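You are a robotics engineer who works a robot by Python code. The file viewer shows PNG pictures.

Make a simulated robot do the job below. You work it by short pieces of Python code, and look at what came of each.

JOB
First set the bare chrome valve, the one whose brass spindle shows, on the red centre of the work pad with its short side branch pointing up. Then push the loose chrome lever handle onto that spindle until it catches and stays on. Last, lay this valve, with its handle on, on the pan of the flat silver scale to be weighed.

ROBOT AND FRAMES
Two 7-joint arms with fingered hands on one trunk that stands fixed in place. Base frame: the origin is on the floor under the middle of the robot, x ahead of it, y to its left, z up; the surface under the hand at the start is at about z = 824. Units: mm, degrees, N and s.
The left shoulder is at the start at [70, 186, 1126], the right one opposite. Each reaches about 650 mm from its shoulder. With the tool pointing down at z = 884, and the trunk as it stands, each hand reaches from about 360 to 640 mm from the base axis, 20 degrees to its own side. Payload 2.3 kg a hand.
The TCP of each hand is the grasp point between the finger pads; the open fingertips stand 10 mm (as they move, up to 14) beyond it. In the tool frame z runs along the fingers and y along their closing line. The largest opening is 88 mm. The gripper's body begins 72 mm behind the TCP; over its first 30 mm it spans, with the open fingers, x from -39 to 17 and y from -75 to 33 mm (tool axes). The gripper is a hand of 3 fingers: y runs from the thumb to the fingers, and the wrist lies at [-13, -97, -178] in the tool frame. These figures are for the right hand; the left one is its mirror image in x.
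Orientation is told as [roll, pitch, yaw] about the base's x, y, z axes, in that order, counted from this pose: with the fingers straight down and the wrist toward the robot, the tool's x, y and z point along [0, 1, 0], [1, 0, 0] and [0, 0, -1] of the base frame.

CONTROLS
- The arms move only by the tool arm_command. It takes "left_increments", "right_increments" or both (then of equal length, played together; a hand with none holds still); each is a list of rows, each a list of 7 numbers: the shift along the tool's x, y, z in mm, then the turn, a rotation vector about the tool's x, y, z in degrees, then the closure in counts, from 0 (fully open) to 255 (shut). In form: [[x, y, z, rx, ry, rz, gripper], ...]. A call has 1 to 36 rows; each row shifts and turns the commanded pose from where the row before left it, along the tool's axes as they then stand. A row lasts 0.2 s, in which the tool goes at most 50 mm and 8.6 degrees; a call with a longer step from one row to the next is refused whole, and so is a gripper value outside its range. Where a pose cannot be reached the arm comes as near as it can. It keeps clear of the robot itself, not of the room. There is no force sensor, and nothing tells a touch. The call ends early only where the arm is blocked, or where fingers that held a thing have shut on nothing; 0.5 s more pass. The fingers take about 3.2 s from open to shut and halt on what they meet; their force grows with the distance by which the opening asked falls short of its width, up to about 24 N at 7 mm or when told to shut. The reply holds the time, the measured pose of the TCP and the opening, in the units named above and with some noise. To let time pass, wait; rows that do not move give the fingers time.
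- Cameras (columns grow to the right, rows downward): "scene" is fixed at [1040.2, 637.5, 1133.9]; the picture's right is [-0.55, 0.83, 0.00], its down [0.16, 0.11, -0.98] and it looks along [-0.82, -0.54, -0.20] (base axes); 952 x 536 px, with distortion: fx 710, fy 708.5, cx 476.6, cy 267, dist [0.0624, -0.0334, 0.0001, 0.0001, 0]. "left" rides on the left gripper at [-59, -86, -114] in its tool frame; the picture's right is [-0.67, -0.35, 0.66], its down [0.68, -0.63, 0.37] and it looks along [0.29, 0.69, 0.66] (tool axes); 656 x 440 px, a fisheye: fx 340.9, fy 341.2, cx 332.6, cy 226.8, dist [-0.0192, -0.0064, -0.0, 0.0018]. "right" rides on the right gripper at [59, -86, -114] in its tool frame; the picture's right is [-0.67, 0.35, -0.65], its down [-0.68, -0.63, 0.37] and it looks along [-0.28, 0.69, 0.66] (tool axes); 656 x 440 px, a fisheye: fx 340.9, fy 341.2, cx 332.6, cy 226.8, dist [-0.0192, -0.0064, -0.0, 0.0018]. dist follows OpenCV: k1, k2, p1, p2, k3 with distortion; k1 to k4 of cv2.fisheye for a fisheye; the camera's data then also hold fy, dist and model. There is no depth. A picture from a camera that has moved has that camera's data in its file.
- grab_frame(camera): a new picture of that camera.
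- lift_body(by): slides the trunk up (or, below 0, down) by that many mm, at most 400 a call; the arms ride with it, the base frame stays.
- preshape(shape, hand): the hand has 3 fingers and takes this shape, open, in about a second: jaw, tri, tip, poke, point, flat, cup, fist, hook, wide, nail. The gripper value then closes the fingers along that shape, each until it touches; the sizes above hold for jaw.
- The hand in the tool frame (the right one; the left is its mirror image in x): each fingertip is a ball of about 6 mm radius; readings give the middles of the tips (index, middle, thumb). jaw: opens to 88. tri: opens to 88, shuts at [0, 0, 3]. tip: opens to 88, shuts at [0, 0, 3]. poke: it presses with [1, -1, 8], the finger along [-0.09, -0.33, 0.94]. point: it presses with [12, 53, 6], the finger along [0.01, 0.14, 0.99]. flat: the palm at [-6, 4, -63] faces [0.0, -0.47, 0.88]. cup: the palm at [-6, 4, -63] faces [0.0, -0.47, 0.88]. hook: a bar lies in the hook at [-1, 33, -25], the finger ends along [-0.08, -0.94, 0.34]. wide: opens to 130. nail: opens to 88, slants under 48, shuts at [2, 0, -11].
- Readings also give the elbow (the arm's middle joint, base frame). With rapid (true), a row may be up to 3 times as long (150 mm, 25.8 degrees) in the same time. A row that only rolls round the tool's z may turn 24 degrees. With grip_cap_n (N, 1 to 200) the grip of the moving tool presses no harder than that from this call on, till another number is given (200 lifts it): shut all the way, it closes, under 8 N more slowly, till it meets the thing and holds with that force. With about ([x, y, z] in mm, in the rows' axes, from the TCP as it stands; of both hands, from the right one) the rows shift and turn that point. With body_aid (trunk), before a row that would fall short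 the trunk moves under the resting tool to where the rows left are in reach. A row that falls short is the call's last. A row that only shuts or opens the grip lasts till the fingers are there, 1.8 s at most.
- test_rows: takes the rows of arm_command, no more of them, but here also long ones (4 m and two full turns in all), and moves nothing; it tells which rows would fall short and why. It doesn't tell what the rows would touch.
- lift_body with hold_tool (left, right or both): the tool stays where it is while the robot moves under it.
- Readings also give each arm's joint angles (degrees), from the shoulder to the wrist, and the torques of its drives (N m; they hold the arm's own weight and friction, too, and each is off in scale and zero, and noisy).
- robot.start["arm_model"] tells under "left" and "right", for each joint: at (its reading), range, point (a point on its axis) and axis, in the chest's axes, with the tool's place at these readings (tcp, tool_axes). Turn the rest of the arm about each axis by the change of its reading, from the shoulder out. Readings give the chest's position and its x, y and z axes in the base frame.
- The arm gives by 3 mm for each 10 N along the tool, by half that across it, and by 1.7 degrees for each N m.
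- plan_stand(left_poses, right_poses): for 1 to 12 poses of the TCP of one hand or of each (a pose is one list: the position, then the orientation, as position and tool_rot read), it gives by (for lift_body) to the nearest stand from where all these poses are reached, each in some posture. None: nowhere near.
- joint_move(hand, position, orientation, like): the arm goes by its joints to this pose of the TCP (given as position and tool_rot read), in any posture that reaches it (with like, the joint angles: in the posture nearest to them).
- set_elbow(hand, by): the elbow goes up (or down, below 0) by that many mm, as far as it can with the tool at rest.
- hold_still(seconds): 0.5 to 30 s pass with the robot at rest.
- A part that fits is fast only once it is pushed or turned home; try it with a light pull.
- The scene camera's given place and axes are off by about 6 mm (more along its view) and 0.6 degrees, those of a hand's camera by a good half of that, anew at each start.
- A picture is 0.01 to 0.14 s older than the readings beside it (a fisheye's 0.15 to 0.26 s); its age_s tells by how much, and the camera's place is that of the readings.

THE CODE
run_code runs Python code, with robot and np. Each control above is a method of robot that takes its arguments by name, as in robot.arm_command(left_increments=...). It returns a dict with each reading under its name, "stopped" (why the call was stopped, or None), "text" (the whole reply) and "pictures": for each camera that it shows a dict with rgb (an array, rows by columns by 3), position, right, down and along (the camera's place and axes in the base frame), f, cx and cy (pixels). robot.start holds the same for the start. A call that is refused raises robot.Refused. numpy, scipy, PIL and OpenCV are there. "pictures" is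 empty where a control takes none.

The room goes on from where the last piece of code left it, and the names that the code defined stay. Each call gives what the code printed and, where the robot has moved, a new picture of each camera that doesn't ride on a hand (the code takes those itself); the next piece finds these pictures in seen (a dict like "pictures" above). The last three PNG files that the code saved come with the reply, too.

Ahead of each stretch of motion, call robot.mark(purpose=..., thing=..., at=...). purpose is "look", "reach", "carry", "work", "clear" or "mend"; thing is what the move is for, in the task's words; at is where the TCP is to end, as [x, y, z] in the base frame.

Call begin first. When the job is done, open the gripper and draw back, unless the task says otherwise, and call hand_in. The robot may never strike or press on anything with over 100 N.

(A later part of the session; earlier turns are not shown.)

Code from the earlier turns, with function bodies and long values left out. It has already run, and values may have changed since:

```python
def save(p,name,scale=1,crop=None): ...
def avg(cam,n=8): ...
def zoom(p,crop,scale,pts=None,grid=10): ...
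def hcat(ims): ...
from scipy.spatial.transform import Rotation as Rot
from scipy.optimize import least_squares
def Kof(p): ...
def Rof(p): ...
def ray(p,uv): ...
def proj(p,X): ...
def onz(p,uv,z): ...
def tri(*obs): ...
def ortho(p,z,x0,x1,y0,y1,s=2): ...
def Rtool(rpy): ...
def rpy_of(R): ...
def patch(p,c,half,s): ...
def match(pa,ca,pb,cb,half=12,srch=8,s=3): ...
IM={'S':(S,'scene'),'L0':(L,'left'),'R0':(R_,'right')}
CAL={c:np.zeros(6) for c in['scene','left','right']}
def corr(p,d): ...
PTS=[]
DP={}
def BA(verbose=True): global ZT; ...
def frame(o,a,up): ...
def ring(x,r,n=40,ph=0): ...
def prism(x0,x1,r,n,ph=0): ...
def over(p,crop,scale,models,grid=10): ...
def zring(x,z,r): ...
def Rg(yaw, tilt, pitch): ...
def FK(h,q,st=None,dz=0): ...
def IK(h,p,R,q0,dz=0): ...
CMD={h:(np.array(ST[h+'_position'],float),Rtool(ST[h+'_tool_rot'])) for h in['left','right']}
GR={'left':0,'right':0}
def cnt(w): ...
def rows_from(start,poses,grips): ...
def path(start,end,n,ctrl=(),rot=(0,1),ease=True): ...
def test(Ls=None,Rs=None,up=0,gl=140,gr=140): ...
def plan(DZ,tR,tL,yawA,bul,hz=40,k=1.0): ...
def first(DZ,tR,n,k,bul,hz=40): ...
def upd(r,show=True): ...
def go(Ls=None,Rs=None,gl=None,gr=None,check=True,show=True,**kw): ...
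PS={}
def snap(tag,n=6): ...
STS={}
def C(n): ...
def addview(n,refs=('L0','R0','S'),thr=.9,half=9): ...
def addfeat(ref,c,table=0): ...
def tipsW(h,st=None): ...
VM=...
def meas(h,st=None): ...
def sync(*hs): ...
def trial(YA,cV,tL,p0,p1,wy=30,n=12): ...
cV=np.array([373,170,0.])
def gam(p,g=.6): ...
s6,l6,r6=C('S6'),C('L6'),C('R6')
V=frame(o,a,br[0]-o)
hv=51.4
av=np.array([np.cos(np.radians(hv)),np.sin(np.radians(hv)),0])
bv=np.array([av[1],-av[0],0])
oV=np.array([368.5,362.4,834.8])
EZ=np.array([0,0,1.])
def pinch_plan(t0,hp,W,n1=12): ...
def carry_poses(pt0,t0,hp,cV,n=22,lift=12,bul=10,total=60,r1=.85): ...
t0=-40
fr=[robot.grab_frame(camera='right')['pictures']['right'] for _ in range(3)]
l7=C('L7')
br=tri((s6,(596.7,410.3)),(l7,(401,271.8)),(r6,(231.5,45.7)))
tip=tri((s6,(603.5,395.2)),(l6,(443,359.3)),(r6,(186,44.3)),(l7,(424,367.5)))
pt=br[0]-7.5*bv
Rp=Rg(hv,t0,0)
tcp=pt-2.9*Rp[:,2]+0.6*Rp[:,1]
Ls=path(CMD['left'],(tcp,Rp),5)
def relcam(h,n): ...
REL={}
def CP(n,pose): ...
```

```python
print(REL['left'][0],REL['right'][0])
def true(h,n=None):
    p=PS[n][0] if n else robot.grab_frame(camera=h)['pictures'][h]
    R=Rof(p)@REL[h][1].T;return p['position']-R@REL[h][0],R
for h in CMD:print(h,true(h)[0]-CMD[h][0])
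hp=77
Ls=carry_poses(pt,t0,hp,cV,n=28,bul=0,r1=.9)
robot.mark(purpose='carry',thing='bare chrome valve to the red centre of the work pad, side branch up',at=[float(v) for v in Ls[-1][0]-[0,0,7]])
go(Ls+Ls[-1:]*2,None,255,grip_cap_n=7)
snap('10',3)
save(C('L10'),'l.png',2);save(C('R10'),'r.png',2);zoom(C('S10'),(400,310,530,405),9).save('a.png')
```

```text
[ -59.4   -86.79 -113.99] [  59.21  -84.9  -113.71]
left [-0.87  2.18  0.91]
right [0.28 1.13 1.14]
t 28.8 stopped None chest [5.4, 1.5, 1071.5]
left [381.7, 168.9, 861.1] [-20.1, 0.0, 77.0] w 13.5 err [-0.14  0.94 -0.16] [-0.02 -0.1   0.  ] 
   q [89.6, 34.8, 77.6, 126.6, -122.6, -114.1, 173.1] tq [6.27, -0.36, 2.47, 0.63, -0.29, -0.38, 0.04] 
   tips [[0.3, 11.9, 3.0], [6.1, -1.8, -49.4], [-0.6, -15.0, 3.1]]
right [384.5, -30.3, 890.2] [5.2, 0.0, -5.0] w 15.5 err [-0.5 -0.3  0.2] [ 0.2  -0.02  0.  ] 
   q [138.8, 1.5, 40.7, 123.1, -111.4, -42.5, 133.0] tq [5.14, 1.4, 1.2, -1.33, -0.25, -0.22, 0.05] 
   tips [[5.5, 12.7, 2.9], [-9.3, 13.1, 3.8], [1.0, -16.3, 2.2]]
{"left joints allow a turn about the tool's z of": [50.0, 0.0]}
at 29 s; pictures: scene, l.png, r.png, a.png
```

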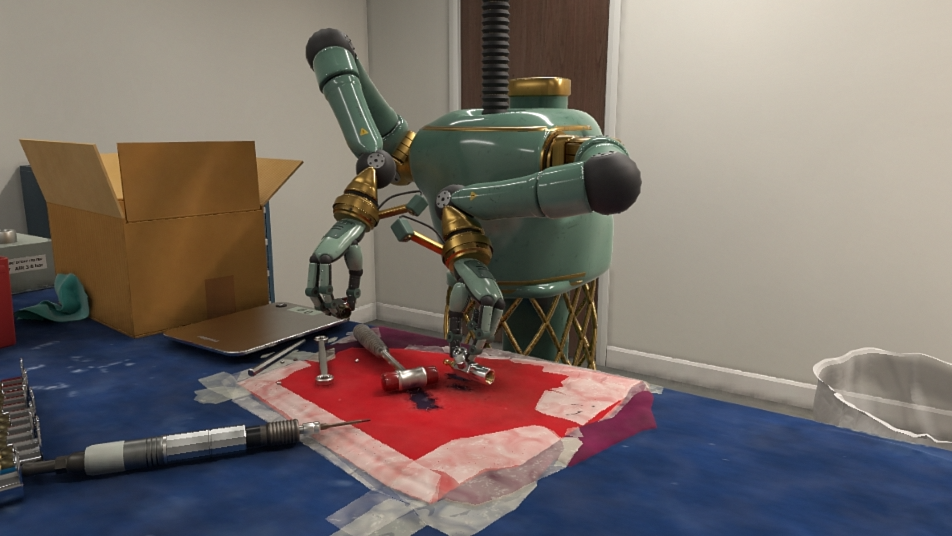

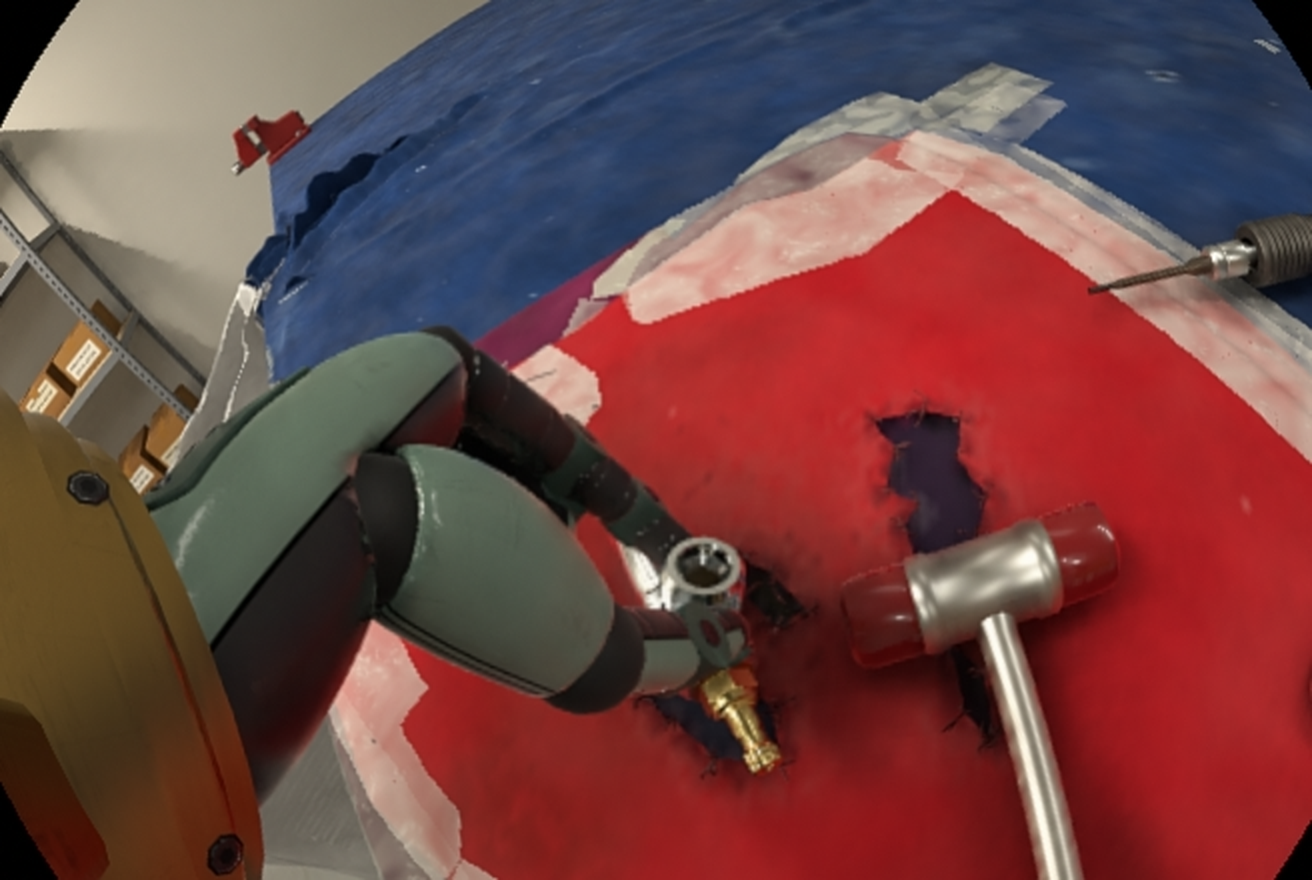

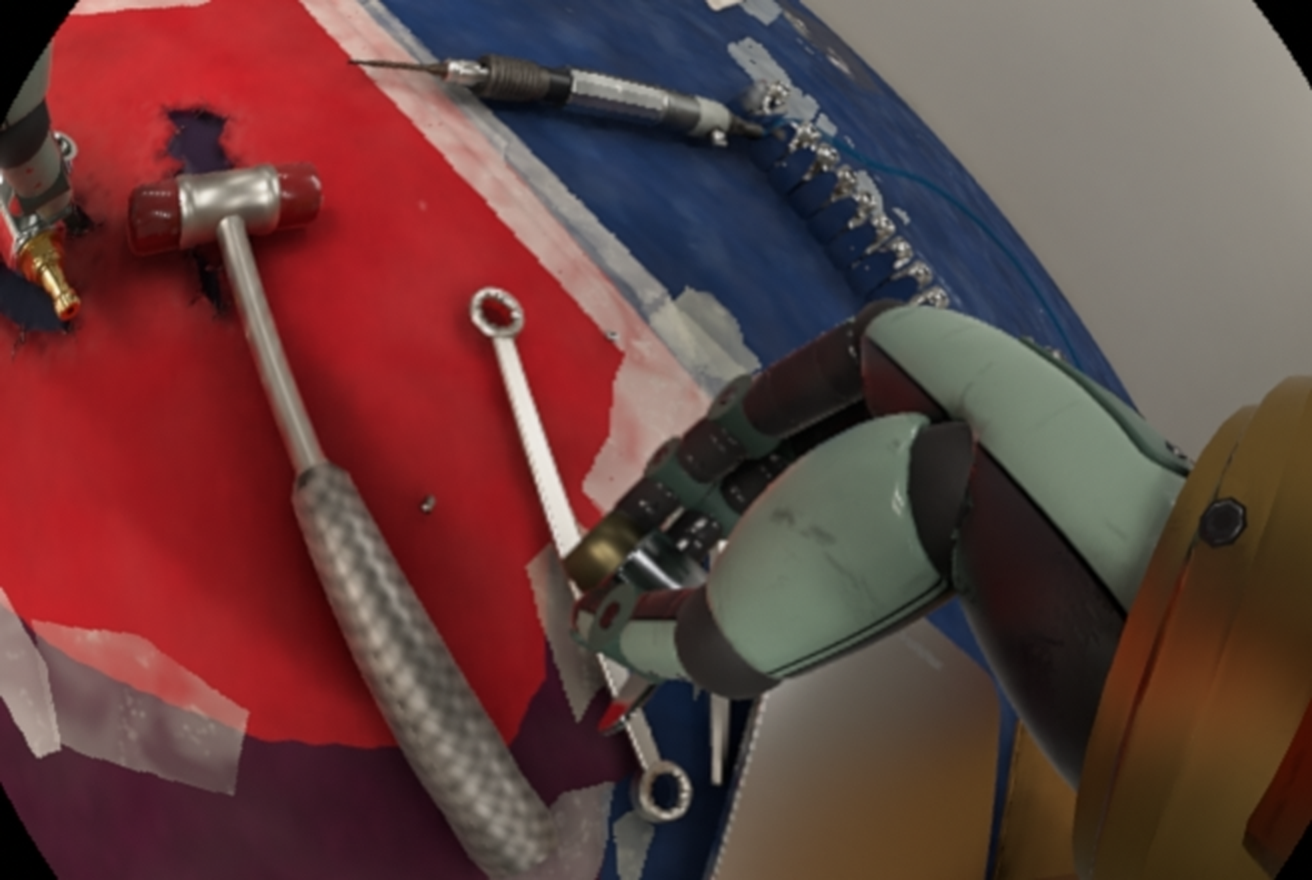

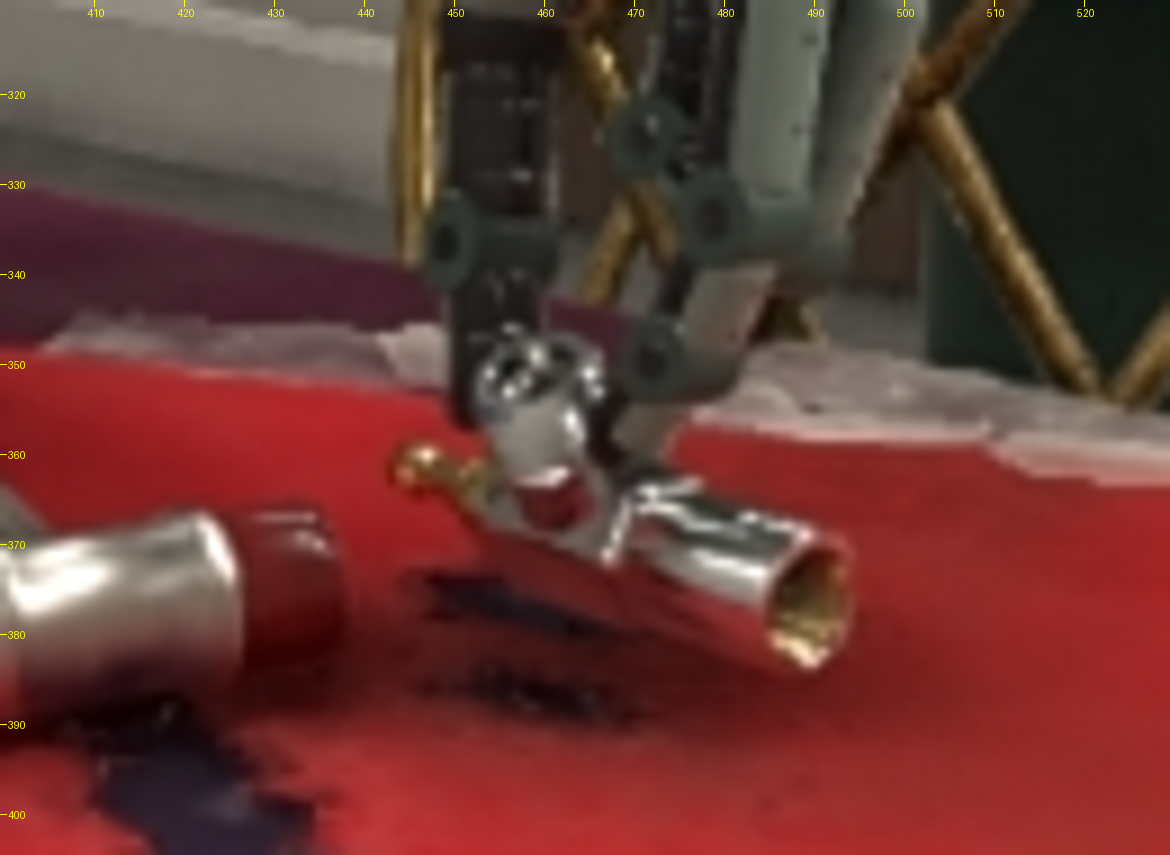

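```python
s,l,r=C('S10'),C('L10'),C('R10')
tip=tri((s,(444.7,361.3)),(l,(383,382.5)),(r,(34.5,156.5)));print(tip)
br=tri((s,(459,351.3)),(l,(351.3,283.3)));print(br)
def fitV(obs,V0):
    def mk(x):return V0[0]+x[:3],Rot.from_rotvec(np.radians(x[3:])).as_matrix()@V0[1]
    def f(x):
        o,R=mk(x);return np.concatenate([proj(p,o+R@np.array(X,float))[0]-uv for p,X,uv in obs]+[x*.01])
    q=least_squares(f,np.zeros(6));print('res',q.fun[:-6].round(1));return mk(q.x)
TIP=(-39.8,0,0);BR=(-1,0,27.3);PE=(40.2,0,0)
def desc(V):
    o,R=V;a=R[:,0];b=np.array([a[1],-a[0],0]);print('o',o,'heading',round(np.degrees(np.arctan2(a[1],a[0])),1),'elev',round(np.degrees(np.arcsin(a[2])),1),'lean',round(np.degrees(np.arctan2(R[:,2]@b,R[2,2])),1))
V=fitV([(s,TIP,(444.7,361.3)),(l,TIP,(383,382.5)),(r,TIP,(34.5,156.5)),(s,BR,(459,351.3)),(l,BR,(351.3,283.3)),(s,PE,(489.5,376.7))],frame([373,170,842],[.2,1,0],[.5,0,1]));desc(V)
hcat([over(l,(290,240,410,400),4,[(V,VM)]),over(r,(0,60,80,170),5,[(V,VM)]),over(s,(435,335,505,395),8,[(V,VM)])]).save('a.png')
hcat([zoom(gam(C(n)),(265,220,385,380),4) for n in('R7','R9','R10')]).save('b.png')
```

```text
(array([368.03, 130.96, 841.46]), [[0.5, -0.5], [3.9, -1.4], [-1.6, 1.4]])
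(array([386.01, 165.92, 865.74]), [[0.8, -0.4], [2.3, 0.4]])
res [ 0.7 -1.3  2.5 -0.  -2.4  2.   1.2 -1.6  0.2 -1.4  0.5  0.6]
o [376.28 169.41 841.83] heading 76.8 elev -0.4 lean 21.4
at 29 s; pictures: a.png, b.png
```

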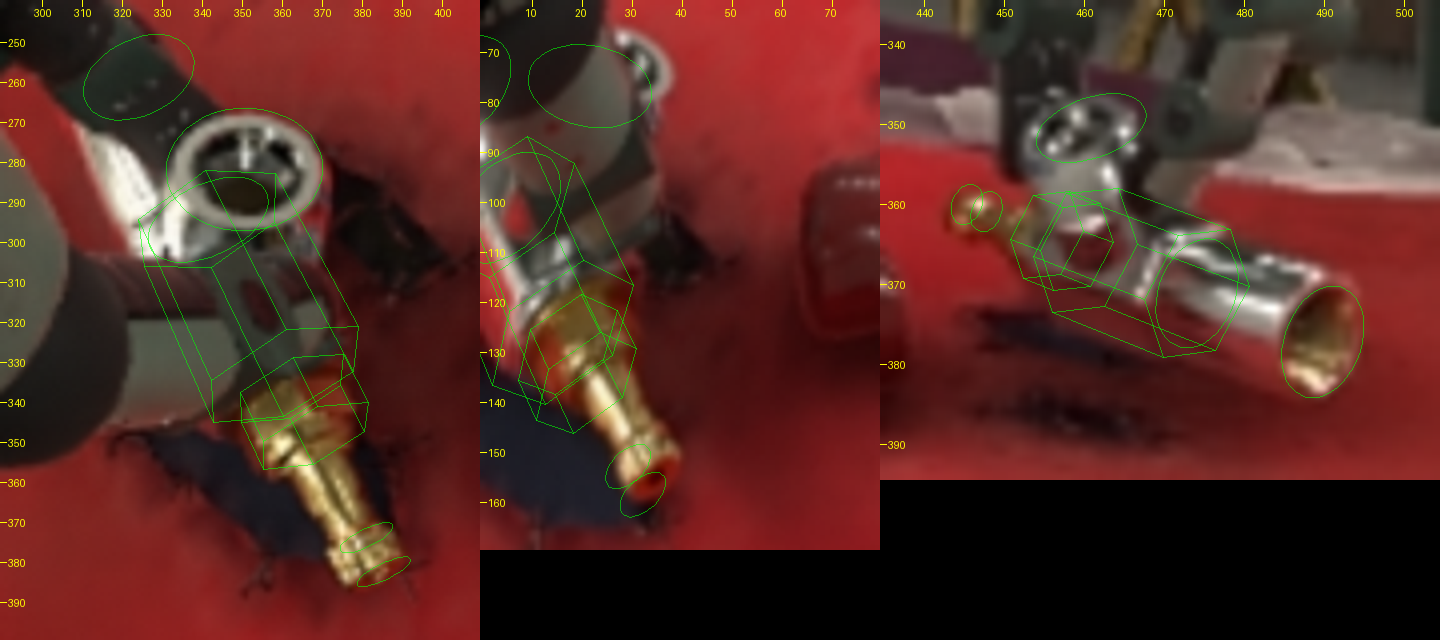

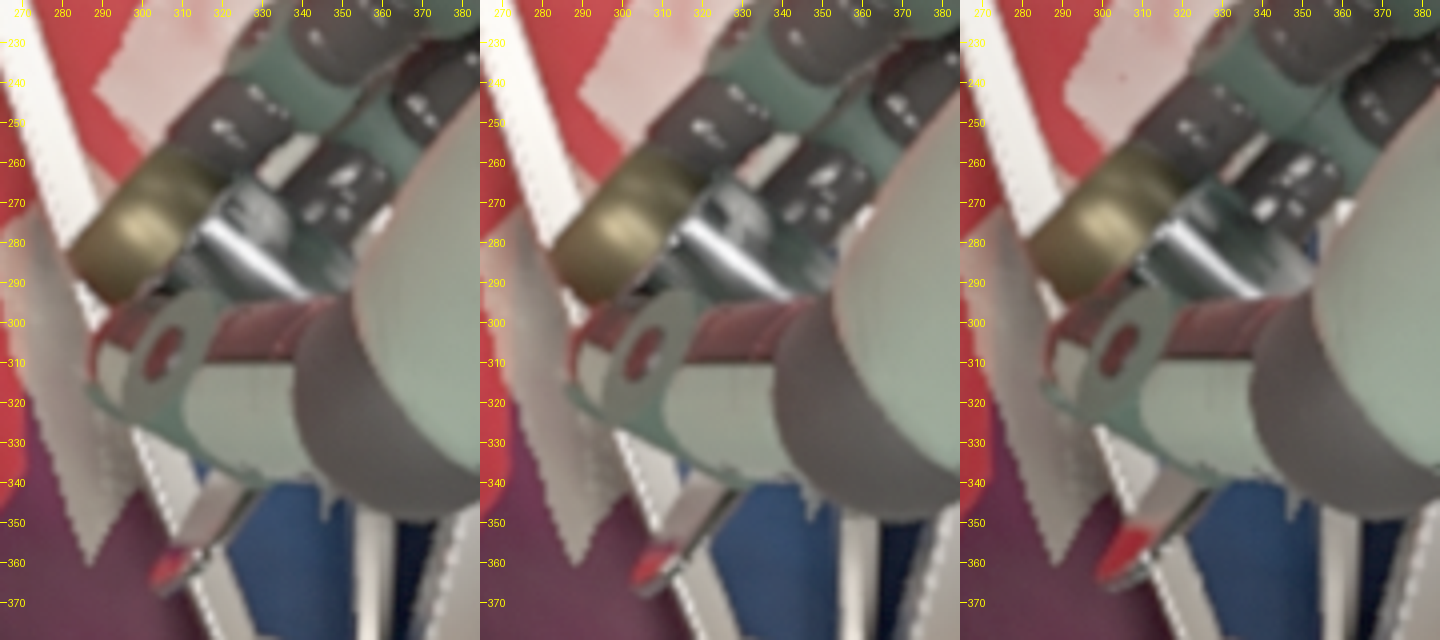

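```python
p0,R=CMD['left'];e=(p0-[0,0,6.8],R)
Ls=path(CMD['left'],e,4)+[e]*2
robot.mark(purpose='carry',thing='bare chrome valve set on the red centre of the work pad, side branch up',at=[float(v) for v in e[0]])
go(Ls+[e]*2,None,[255]*6+[cnt(32)]*2,grip_cap_n=7)
snap('11',3)
def resect(n,refs=('L0','R0','L1','R1','R2','L2','S'),thr=.88,verbose=True):
    DP.pop(n,None);p,c=PS[n];d=np.zeros(6)
    for it in range(2):
        pn=corr(p,CAL[c]+d);X=[];U=[]
        for q in PTS:
            best=None
            for rn in refs:
                if rn not in q['o']:continue
                ca=onz(C(rn),q['o'][rn],q['X'][2]);m=match(C(rn),ca,pn,ca,9,5)
                if m and m[1]>thr and(best is None or m[1]>best[1]):best=m
            if best:X.append(q['X']);U.append(best[0])
        if not X:print(n,'no marks');return
        f=lambda x:np.r_[(proj(corr(p,CAL[c]+x),X)-U).ravel()/.5,x/[1.2,1.2,1.2,.15,.15,.15]]
        q=least_squares(f,d,loss='soft_l1',f_scale=2);d=q.x
    DP[n]=d
    if verbose:print(n,len(X),d,'rms px',.5*np.sqrt(np.mean(q.fun[:-6]**2)))
resect('L11');resect('R11')
s,l,r=C('S11'),C('L11'),C('R11')
V=frame([375,169,835],[.225,.974,0],[.487,-.112,.866])
hcat([over(l,(290,240,410,400),4,[(V,VM)]),over(r,(0,60,80,180),5,[(V,VM)]),over(s,(435,335,505,395),8,[(V,VM)])]).save('a.png')
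hcat([zoom(gam(C(n)),(265,220,385,380),4) for n in('R10','R11')]+[zoom(gam(s),(305,270,370,330),9)]).save('b.png')
```

```text
t 31.3 stopped None chest [5.2, 1.4, 1071.5]
left [381.4, 170.5, 855.2] [-20.1, 0.0, 76.9] w 31.7 err [-0.44  2.54  0.74] [-0.02 -0.1  -0.1 ] 
   q [88.8, 34.8, 76.5, 126.3, -123.9, -113.2, 173.5] tq [5.55, 0.09, 2.44, 0.47, -0.23, -0.34, 0.0] 
   tips [[0.0, 21.7, 2.4], [6.6, -3.7, -39.7], [-0.8, -22.8, 3.7]]
right [384.4, -30.3, 890.2] [5.2, 0.0, -5.0] w 15.9 err [-0.6 -0.3  0.2] [ 0.2  -0.02  0.  ] 
   q [138.8, 1.5, 40.7, 123.0, -111.4, -42.5, 133.0] tq [4.79, 0.91, 1.2, -1.41, -0.22, -0.22, 0.04] 
   tips [[5.5, 12.7, 2.9], [-9.5, 12.6, 2.4], [1.0, -16.3, 2.2]]
{"left joints allow a turn about the tool's z of": [50.0, 0.0]}
L11 15 [ 1.66 -1.45 -0.96  0.17  0.04 -0.02] rms px 0.42693636643379457
R11 6 [-0.2   1.15  0.47 -0.04  0.05 -0.08] rms px 0.27756373393824074
at 31 s; pictures: scene, a.png, b.png
```

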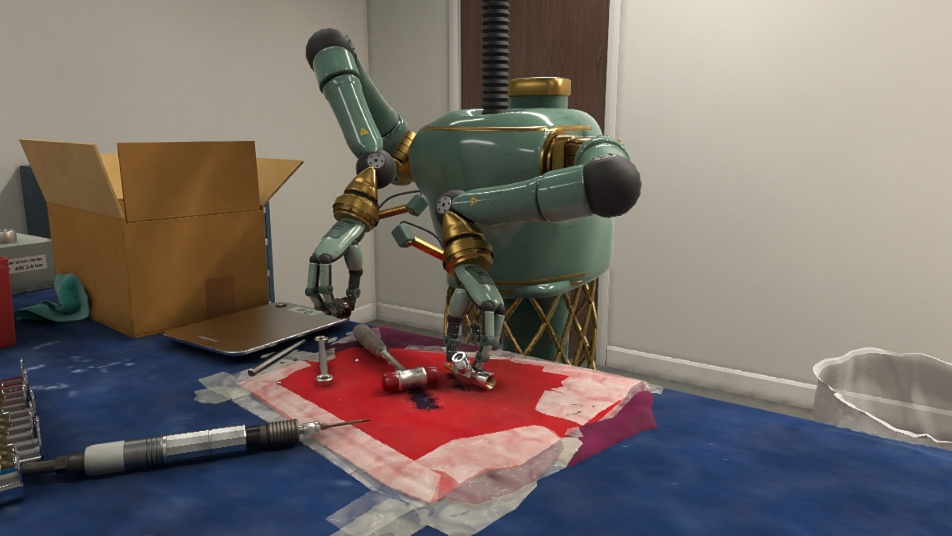

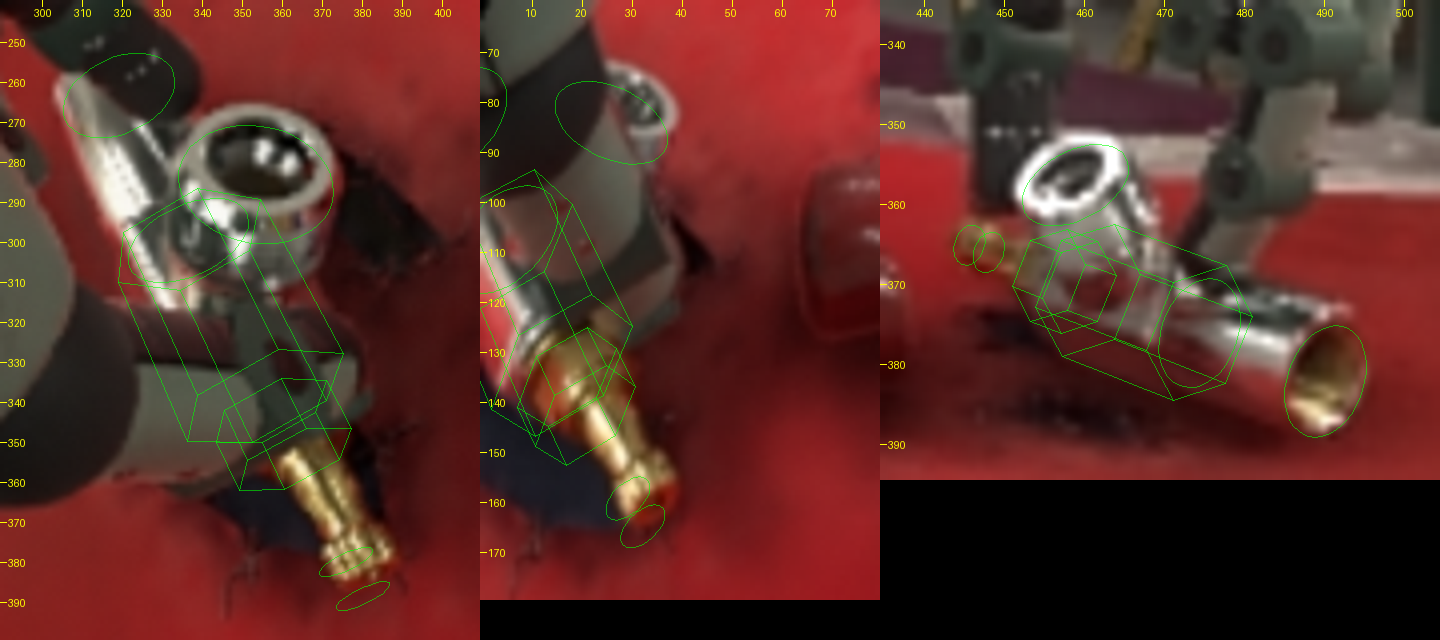

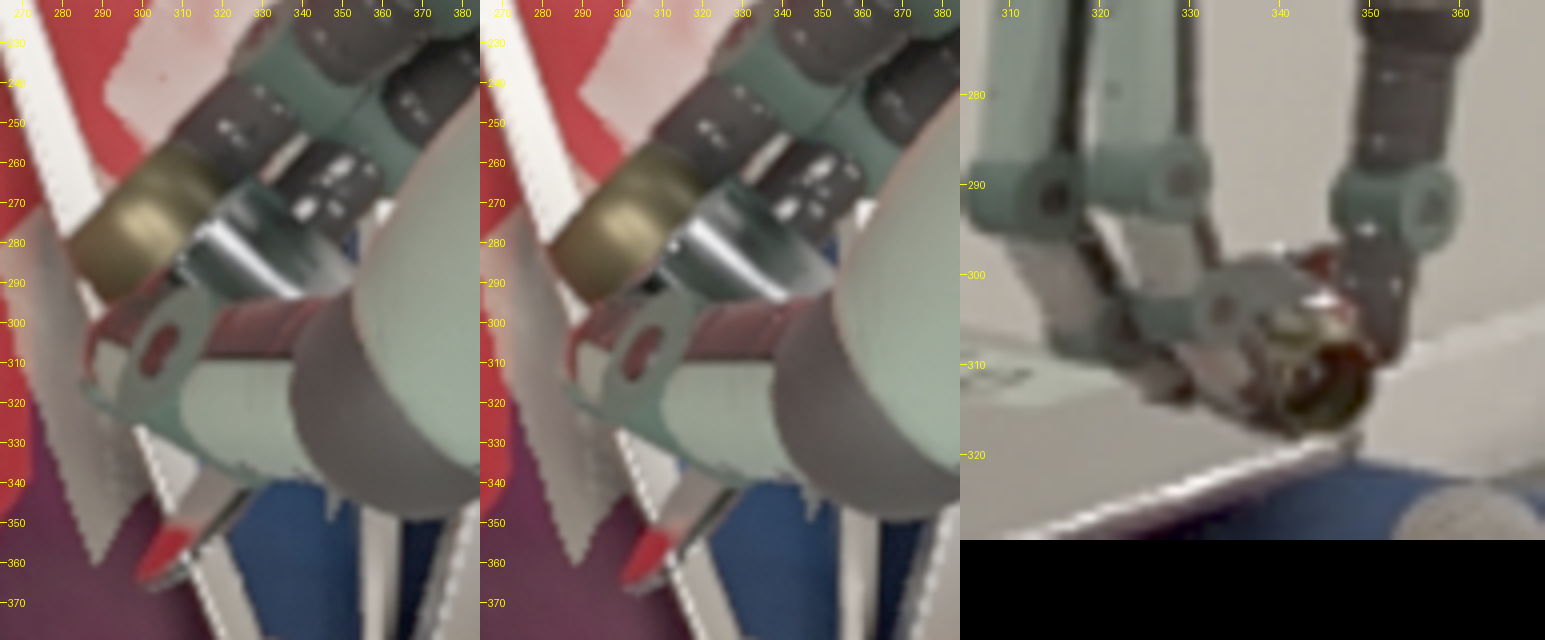

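```python
V=fitV([(s,TIP,(445.3,364.8)),(l,TIP,(380.7,381.5)),(r,TIP,(34.3,161.3)),(s,BR,(458,356)),(l,BR,(353.5,280)),(s,PE,(490,381.7))],V);desc(V)
print(tri((s,(445.3,364.8)),(l,(380.7,381.5)),(r,(34.3,161.3))),tri((s,(458,356)),(l,(353.5,280))))
aA=V[1][:,0].copy();aA[2]=0;aA/=np.linalg.norm(aA);bA=np.array([aA[1],-aA[0],0]);YA=np.degrees(np.arctan2(bA[1],bA[0]));print(YA)
def roll_about(pose,c,axis,deg):
    Q=Rot.from_rotvec(np.radians(deg)*axis).as_matrix();return c+Q@(pose[0]-c),Q@pose[1]
for tL in(10,15,20):
    RH=Rg(YA,tL,5);pH=V[0]+26*aA+[0,0,1]-2.8*RH[:,2]
    A=path(CMD['left'],(pH+10*aA+[0,0,45],RH),14,[CMD['left'][0]+[-12,0,50],pH+[0,10,65]],rot=(.15,1))
    B=path(A[-1],(pH,RH),4)
    cc=V[0]-5.35*bA-9.3*EZ
    Cc=[roll_about(B[-1],cc,aA,-d) for d in np.linspace(0,28,8)[1:]]
    RRa=Rg(YA+5,-15,0)
    Rs=[CMD['right']]*18+path(CMD['right'],(V[0]-70*aA-5*bA+[0,0,5],RRa),7,[[370,60,900]])
    Rs+=path(Rs[-1],(V[0]-22*aA-5*bA+[0,0,5],RRa),4)
    print(tL,test(A+B+Cc+Cc[-1:]*4,Rs,gl=200,gr=255))
```

```text
res [ 0.4  0.7  0.9  1.  -1.2 -1.2  0.4 -0.1  0.1 -0.1 -0.  -0. ]
o [377.65 170.55 836.22] heading 76.4 elev 1.0 lean 26.8
(array([368.3 , 131.35, 836.11]), [[0.0, 0.2], [1.3, 1.5], [-0.8, -1.3]]) (array([389.38, 166.04, 860.52]), [[0.2, -0.1], [0.6, 0.1]])
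-13.602772576052724
10 left hand would fall short: row 25, 26, 27, 28, 29 (row 25: joint 5 at its end (1 is at the shoulder); short by 1.0 mm and 5.0 degrees; another posture of the arm reaches the last pose; with body_aid the robot looks for a place from which the rows are in reach)
15 left hand would fall short: row 25, 26, 27, 28, 29 (row 25: joint 5 at its end (1 is at the shoulder); short by 1.0 mm and 4.0 degrees; another posture of the arm reaches the last pose; with body_aid the robot looks for a place from which the rows are in reach)
20 left hand would fall short: row 25, 26 (row 25: joint 5 at its end (1 is at the shoulder); short by 1.0 mm and 4.0 degrees; another posture of the arm reaches the last pose; with body_aid the robot looks for a place from which the rows are in reach)
at 31 s; pictures: scene
```

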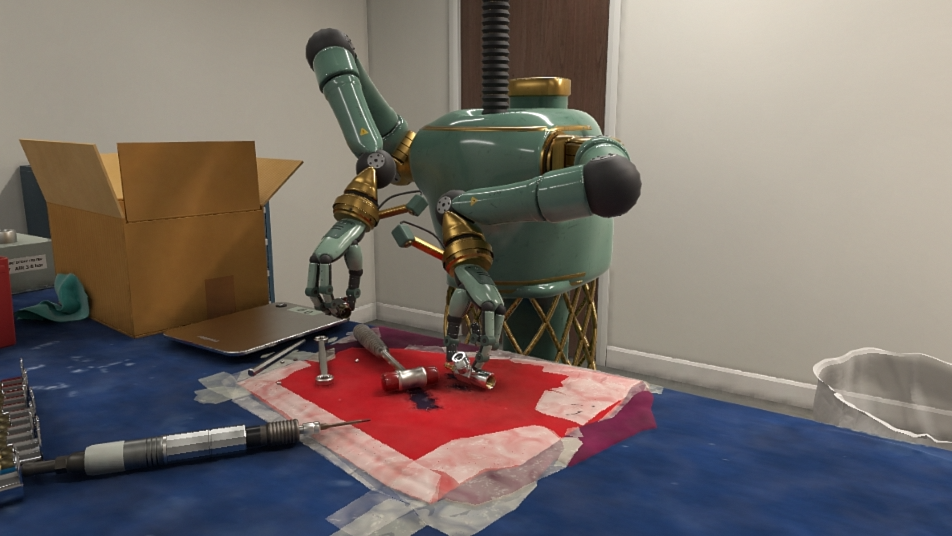

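```python
def swing(tL,p0,dt,dp,n=14,roll=29):
    RH=Rg(YA,tL,p0);pH=V[0]+26*aA+[0,0,1]-2.8*RH[:,2]
    A=path(CMD['left'],(pH+10*aA+[0,0,45],RH),n,[CMD['left'][0]+[-12,0,50],pH+[0,10,65]],rot=(.15,1))
    A2=[]
    for i,(p,R) in enumerate(A):
        u=(i+1)/n;sx=.5*u+.5*(3*u*u-2*u**3);w=np.clip((sx-.15)/.85,0,1);bb=np.sin(np.pi*w)
        A2.append((p,Rg(77+(YA-77)*w,20+(tL-20)*w+dt*bb,p0*w+dp*bb)))
    B=path(A2[-1],(pH,RH),4)
    cc=V[0]-5.35*bA-9.3*EZ
    Cc=[roll_about(B[-1],cc,aA,-d) for d in np.linspace(0,roll,11)[1:]]
    return A2,B,Cc
for tL,p0 in[(12,6),(18,6)]:
  for dt,dp in[(0,0),(10,0),(0,10),(10,10),(-10,0),(0,-10)]:
    A,B,Cc=swing(tL,p0,dt,dp);print(tL,p0,dt,dp,test(A+B+Cc,gl=200)[:150])
```

```text
12 6 0 0 left hand would fall short: row 28 (row 28: joint 5 at its end (1 is at the shoulder); short by 1.0 mm and 5.0 degrees; another posture of the arm rea
12 6 10 0 left hand would fall short: row 28 (row 28: joint 5 at its end (1 is at the shoulder); short by 1.0 mm and 5.0 degrees; another posture of the arm rea
12 6 0 10 left hand would fall short: row 28 (row 28: joint 5 at its end (1 is at the shoulder); short by 1.0 mm and 5.0 degrees; another posture of the arm rea
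12 6 10 10 left hand would fall short: row 28 (row 28: joint 5 at its end (1 is at the shoulder); short by 1.0 mm and 5.0 degrees; another posture of the arm rea
12 6 -10 0 left hand would fall short: row 28 (row 28: joint 5 at its end (1 is at the shoulder); short by 1.0 mm and 5.0 degrees; another posture of the arm rea
12 6 0 -10 left hand would fall short: row 8, 28 (row 8: joint 4 at its end (1 is at the shoulder); short by 3.0 mm and 4.0 degrees; another posture of the arm r
18 6 0 0 left hand would fall short: row 28 (row 28: joint 5 at its end (1 is at the shoulder); short by 1.0 mm and 4.0 degrees; another posture of the arm rea
18 6 10 0 left hand would fall short: row 7, 28 (row 7: joint 4 at its end (1 is at the shoulder); short by 7.0 mm and 11.0 degrees; another posture of the arm 
18 6 0 10 left hand would fall short: row 28 (row 28: joint 5 at its end (1 is at the shoulder); short by 1.0 mm and 4.0 degrees; another posture of the arm rea
18 6 10 10 left hand would fall short: row 28 (row 28: joint 5 at its end (1 is at the shoulder); short by 1.0 mm and 4.0 degrees; another posture of the arm rea
18 6 -10 0 left hand would fall short: row 28 (row 28: joint 5 at its end (1 is at the shoulder); short by 1.0 mm and 4.0 degrees; another posture of the arm rea
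18 6 0 -10 left hand would fall short: row 7, 8, 9 (row 7: joint 4 at its end (1 is at the shoulder); short by 4.0 mm and 5.0 degrees; another posture of the arm
at 31 s; pictures: scene
```

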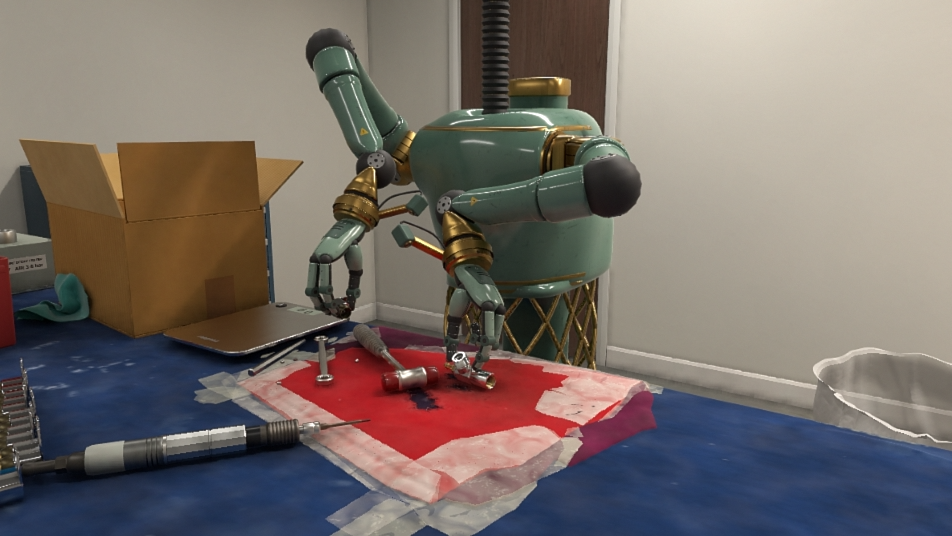

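```python
A,B,Cc=swing(12,7,0,5,roll=25);print(test(A+B+Cc,gl=200));
for p,R in A[:5]:print(p,rpy_of(R))
A,B,Cc=swing(12,7,0,5,n=17,roll=25)
print(np.abs(np.array(rows_from(CMD['left'],A,[0]*17))).max(0))
robot.mark(purpose='reach',thing='valve on the pad, to steady it by its pipe',at=[float(v) for v in B[-1][0]])
go(A,None,list(np.linspace(cnt(32),cnt(60),17)),grip_cap_n=12)
upd(robot.preshape(shape='jaw',hand='left'));GR['left']=0
snap('12',3);resect('L12');resect('R12')
s,l,r=C('S12'),C('L12'),C('R12')
def auto(p,X,w,h,scale,models,g=None):
    u=proj(p,X)[0].astype(int);return over(gam(p,g) if g else p,(int(u[0]-w),int(u[1]-h),int(u[0]+w),int(u[1]+h)),scale,models)
hcat([auto(l,V[0],70,75,4,[(V,VM)]),over(r,(0,60,80,180),5,[(V,VM)]),over(s,(435,335,505,395),8,[(V,VM)])]).save('a.png');save(l,'l.png',2)
```

```text
every row is in reach
[380.44 168.16 860.64] [-20.   0.  77.]
[379.02 169.01 867.9 ] [-20.   0.  77.]
[377.87 170.78 875.42] [-19.85   0.43  75.28]
[377.22 173.6  882.47] [-19.13   2.42  67.2 ]
[377.18 177.43 888.47] [-18.36   4.44  58.42]
[2.66 3.42 6.26 3.89 1.84 7.22 0.  ]
t 35.2 stopped None chest [5.3, 2.3, 1069.7]
left [386.0, 208.3, 885.0] [-11.9, 6.9, -13.4] w 61.1 err [-0.57  2.27  0.06] [ 0.07 -0.12  0.19] 
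   q [105.7, 74.4, 71.9, 119.1, -96.1, -54.2, 38.0] tq [4.49, -0.59, 2.96, 0.18, 0.01, 0.22, -0.02] 
   tips [[0.4, 36.1, 2.4], [6.9, -4.4, -38.8], [-0.3, -37.2, 3.5]]
right [384.5, -30.3, 890.2] [5.2, 0.0, -5.0] w 15.0 err [-0.5 -0.3  0.2] [ 0.2  -0.02  0.  ] 
   q [139.2, 1.8, 40.6, 123.1, -111.0, -42.2, 132.5] tq [4.94, 1.02, 1.21, -1.38, -0.22, -0.24, 0.05] 
   tips [[4.3, 13.4, 3.9], [-9.5, 12.6, 2.4], [-0.5, -15.7, 1.6]]
{"left joints allow a turn about the tool's z of": [120.0, -170.0]}
t 36.1 stopped None chest [5.2, 2.3, 1069.7]
left [386.0, 208.3, 885.1] [-11.9, 6.9, -13.3] w 80.9 err [-0.57  2.27  0.16] [ 0.07 -0.12  0.29] 
   q [105.7, 74.4, 71.9, 119.1, -96.2, -54.2, 38.1] tq [4.35, -0.97, 2.98, 0.1, -0.02, 0.26, 0.0] 
   tips [[-4.9, 48.7, 2.6], [10.1, 44.5, 4.0], [0.1, -50.6, 0.6]]
right [384.4, -30.2, 890.3] [5.2, 0.0, -5.0] w 15.0 err [-0.6 -0.2  0.3] [ 0.2  -0.02  0.  ] 
   q [139.2, 1.8, 40.6, 123.1, -111.0, -42.2, 132.5] tq [4.81, 0.96, 1.17, -1.49, -0.22, -0.2, 0.04] 
   tips [[4.3, 13.4, 3.9], [-9.5, 12.6, 2.4], [-0.5, -15.7, 1.6]]
L12 16 [-0.23 -0.53  1.11  0.08 -0.06 -0.06] rms px 1.3779148277124265
R12 6 [-0.13  1.17  0.4  -0.02  0.02 -0.09] rms px 0.29162953186944107
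at 36 s; pictures: scene, a.png, l.png
```

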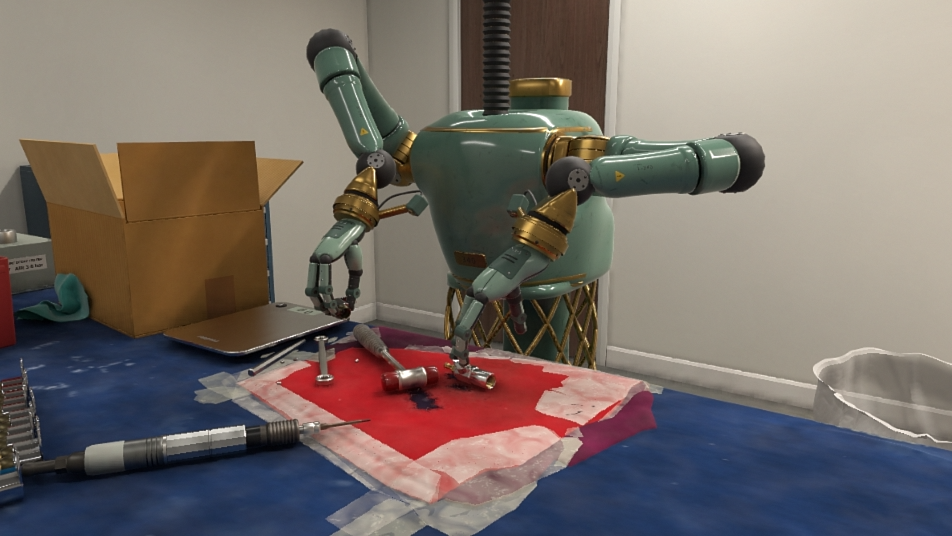

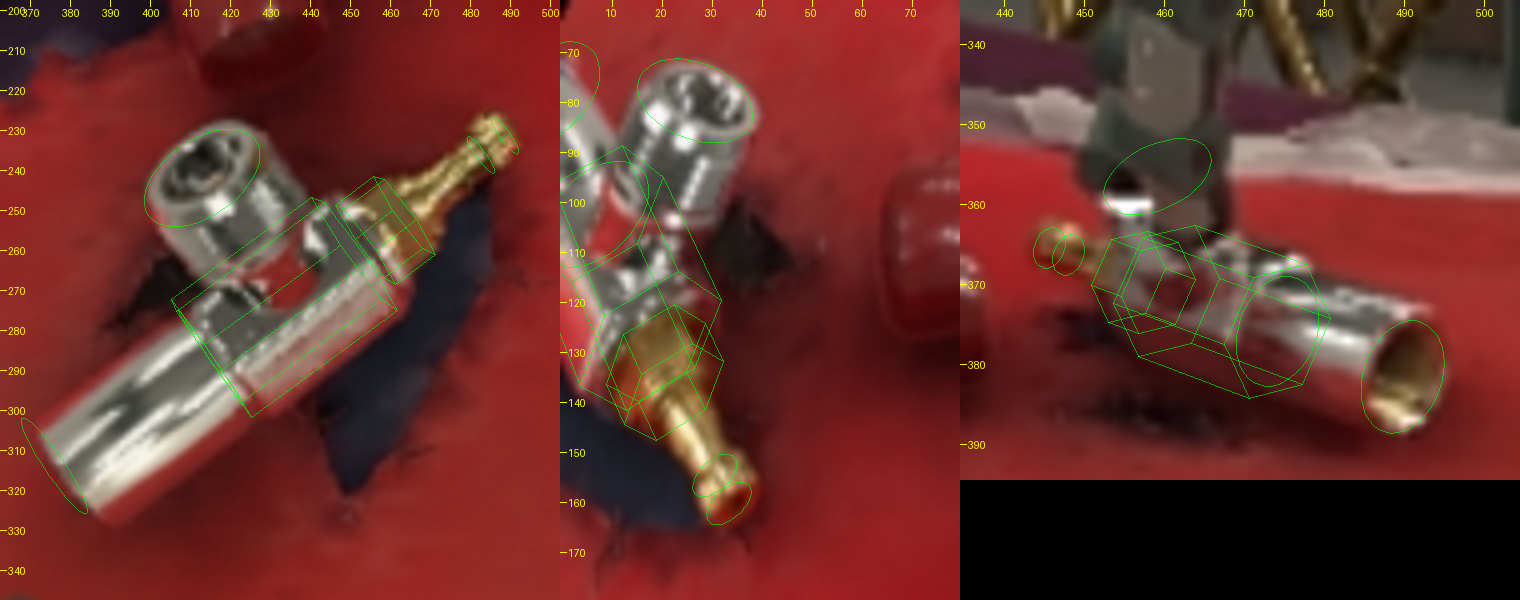

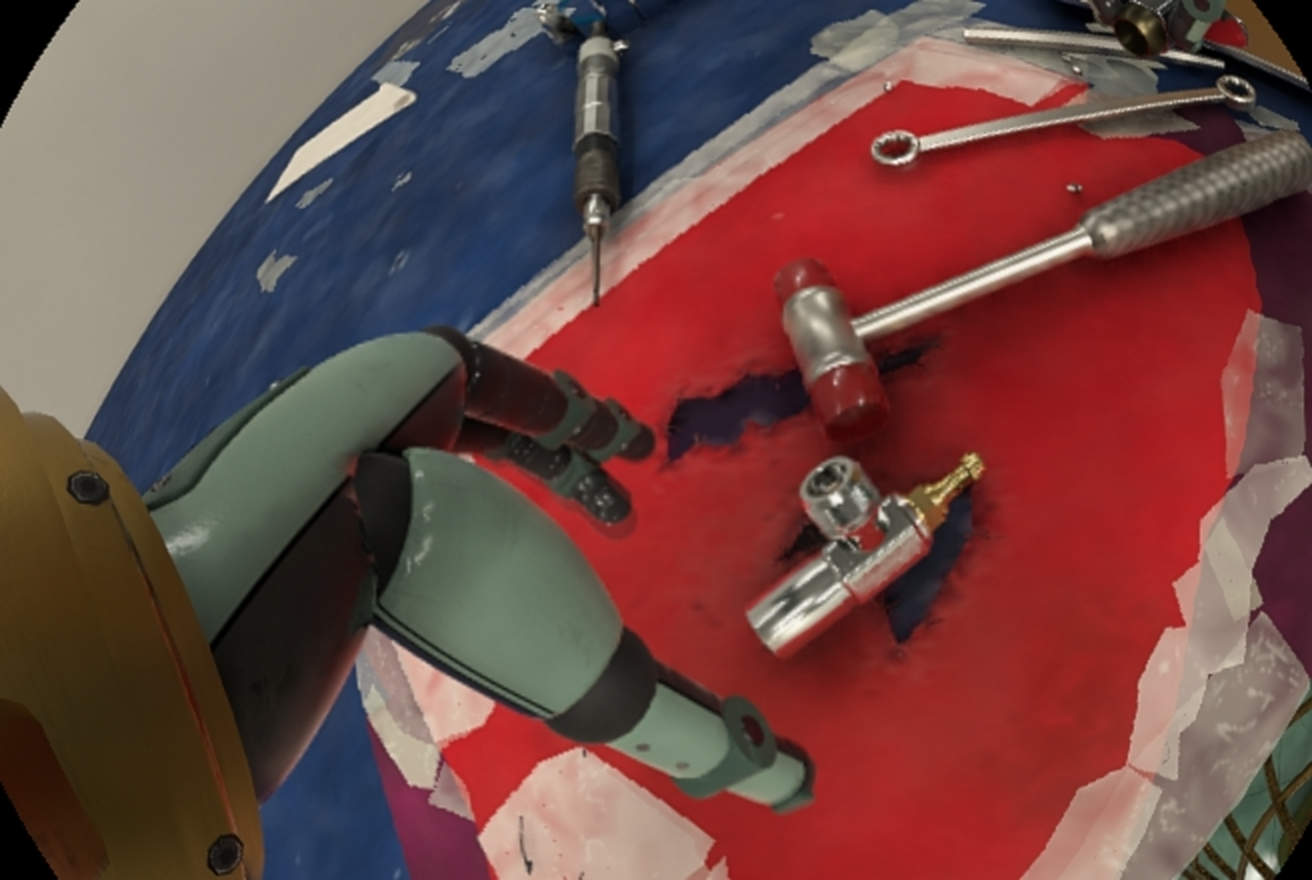

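```python
REL['left']=(np.array([-59.3,-85.9,-113.9]),REL['left'][1]);REL['right']=(np.array([59.3,-85.9,-113.9]),REL['right'][1])
def true(n):
    p,h=PS[n];p=corr(p,DP.get(n,np.zeros(6)));R=Rof(p)@REL[h][1].T;return p['position']-R@REL[h][0],R
print(true('L12')[0]-CMD['left'][0],true('R12')[0]-CMD['right'][0],true('L11')[0]-e[0])
HD=(-37.5,0,0)
V=fitV([(s,TIP,(445.3,364.8)),(C('L11'),TIP,(380.7,381.5)),(l,HD,(486,232)),(r,TIP,(34.3,161.3)),(s,BR,(458,356)),(C('L11'),BR,(353.5,280)),(l,BR,(413.3,239.3)),(r,BR,(28,78.5)),(s,PE,(490,381.7))],V);desc(V)
hcat([zoom(gam(l),(535,0,630,50),10),zoom(gam(r),(265,220,385,380),4)]).save('a.png')
hcat([auto(l,V[0],70,75,6,[(V,VM)]),zoom(gam(s),(305,270,370,330),9)]).save('b.png')
```

```text
[-1.56  1.56  0.24] [0.77 0.21 0.13] [1.13 0.88 0.3 ]
res [ 0.1  0.1  1.   1.2  0.   0.8 -0.7 -1.5  0.3 -0.3  0.2 -0.5  0.1 -0.1 -0.2  0.5 -0.1 -0. ]
o [377.49 170.22 836.53] heading 76.7 elev 0.4 lean 27.2
at 36 s; pictures: a.png, b.png
```

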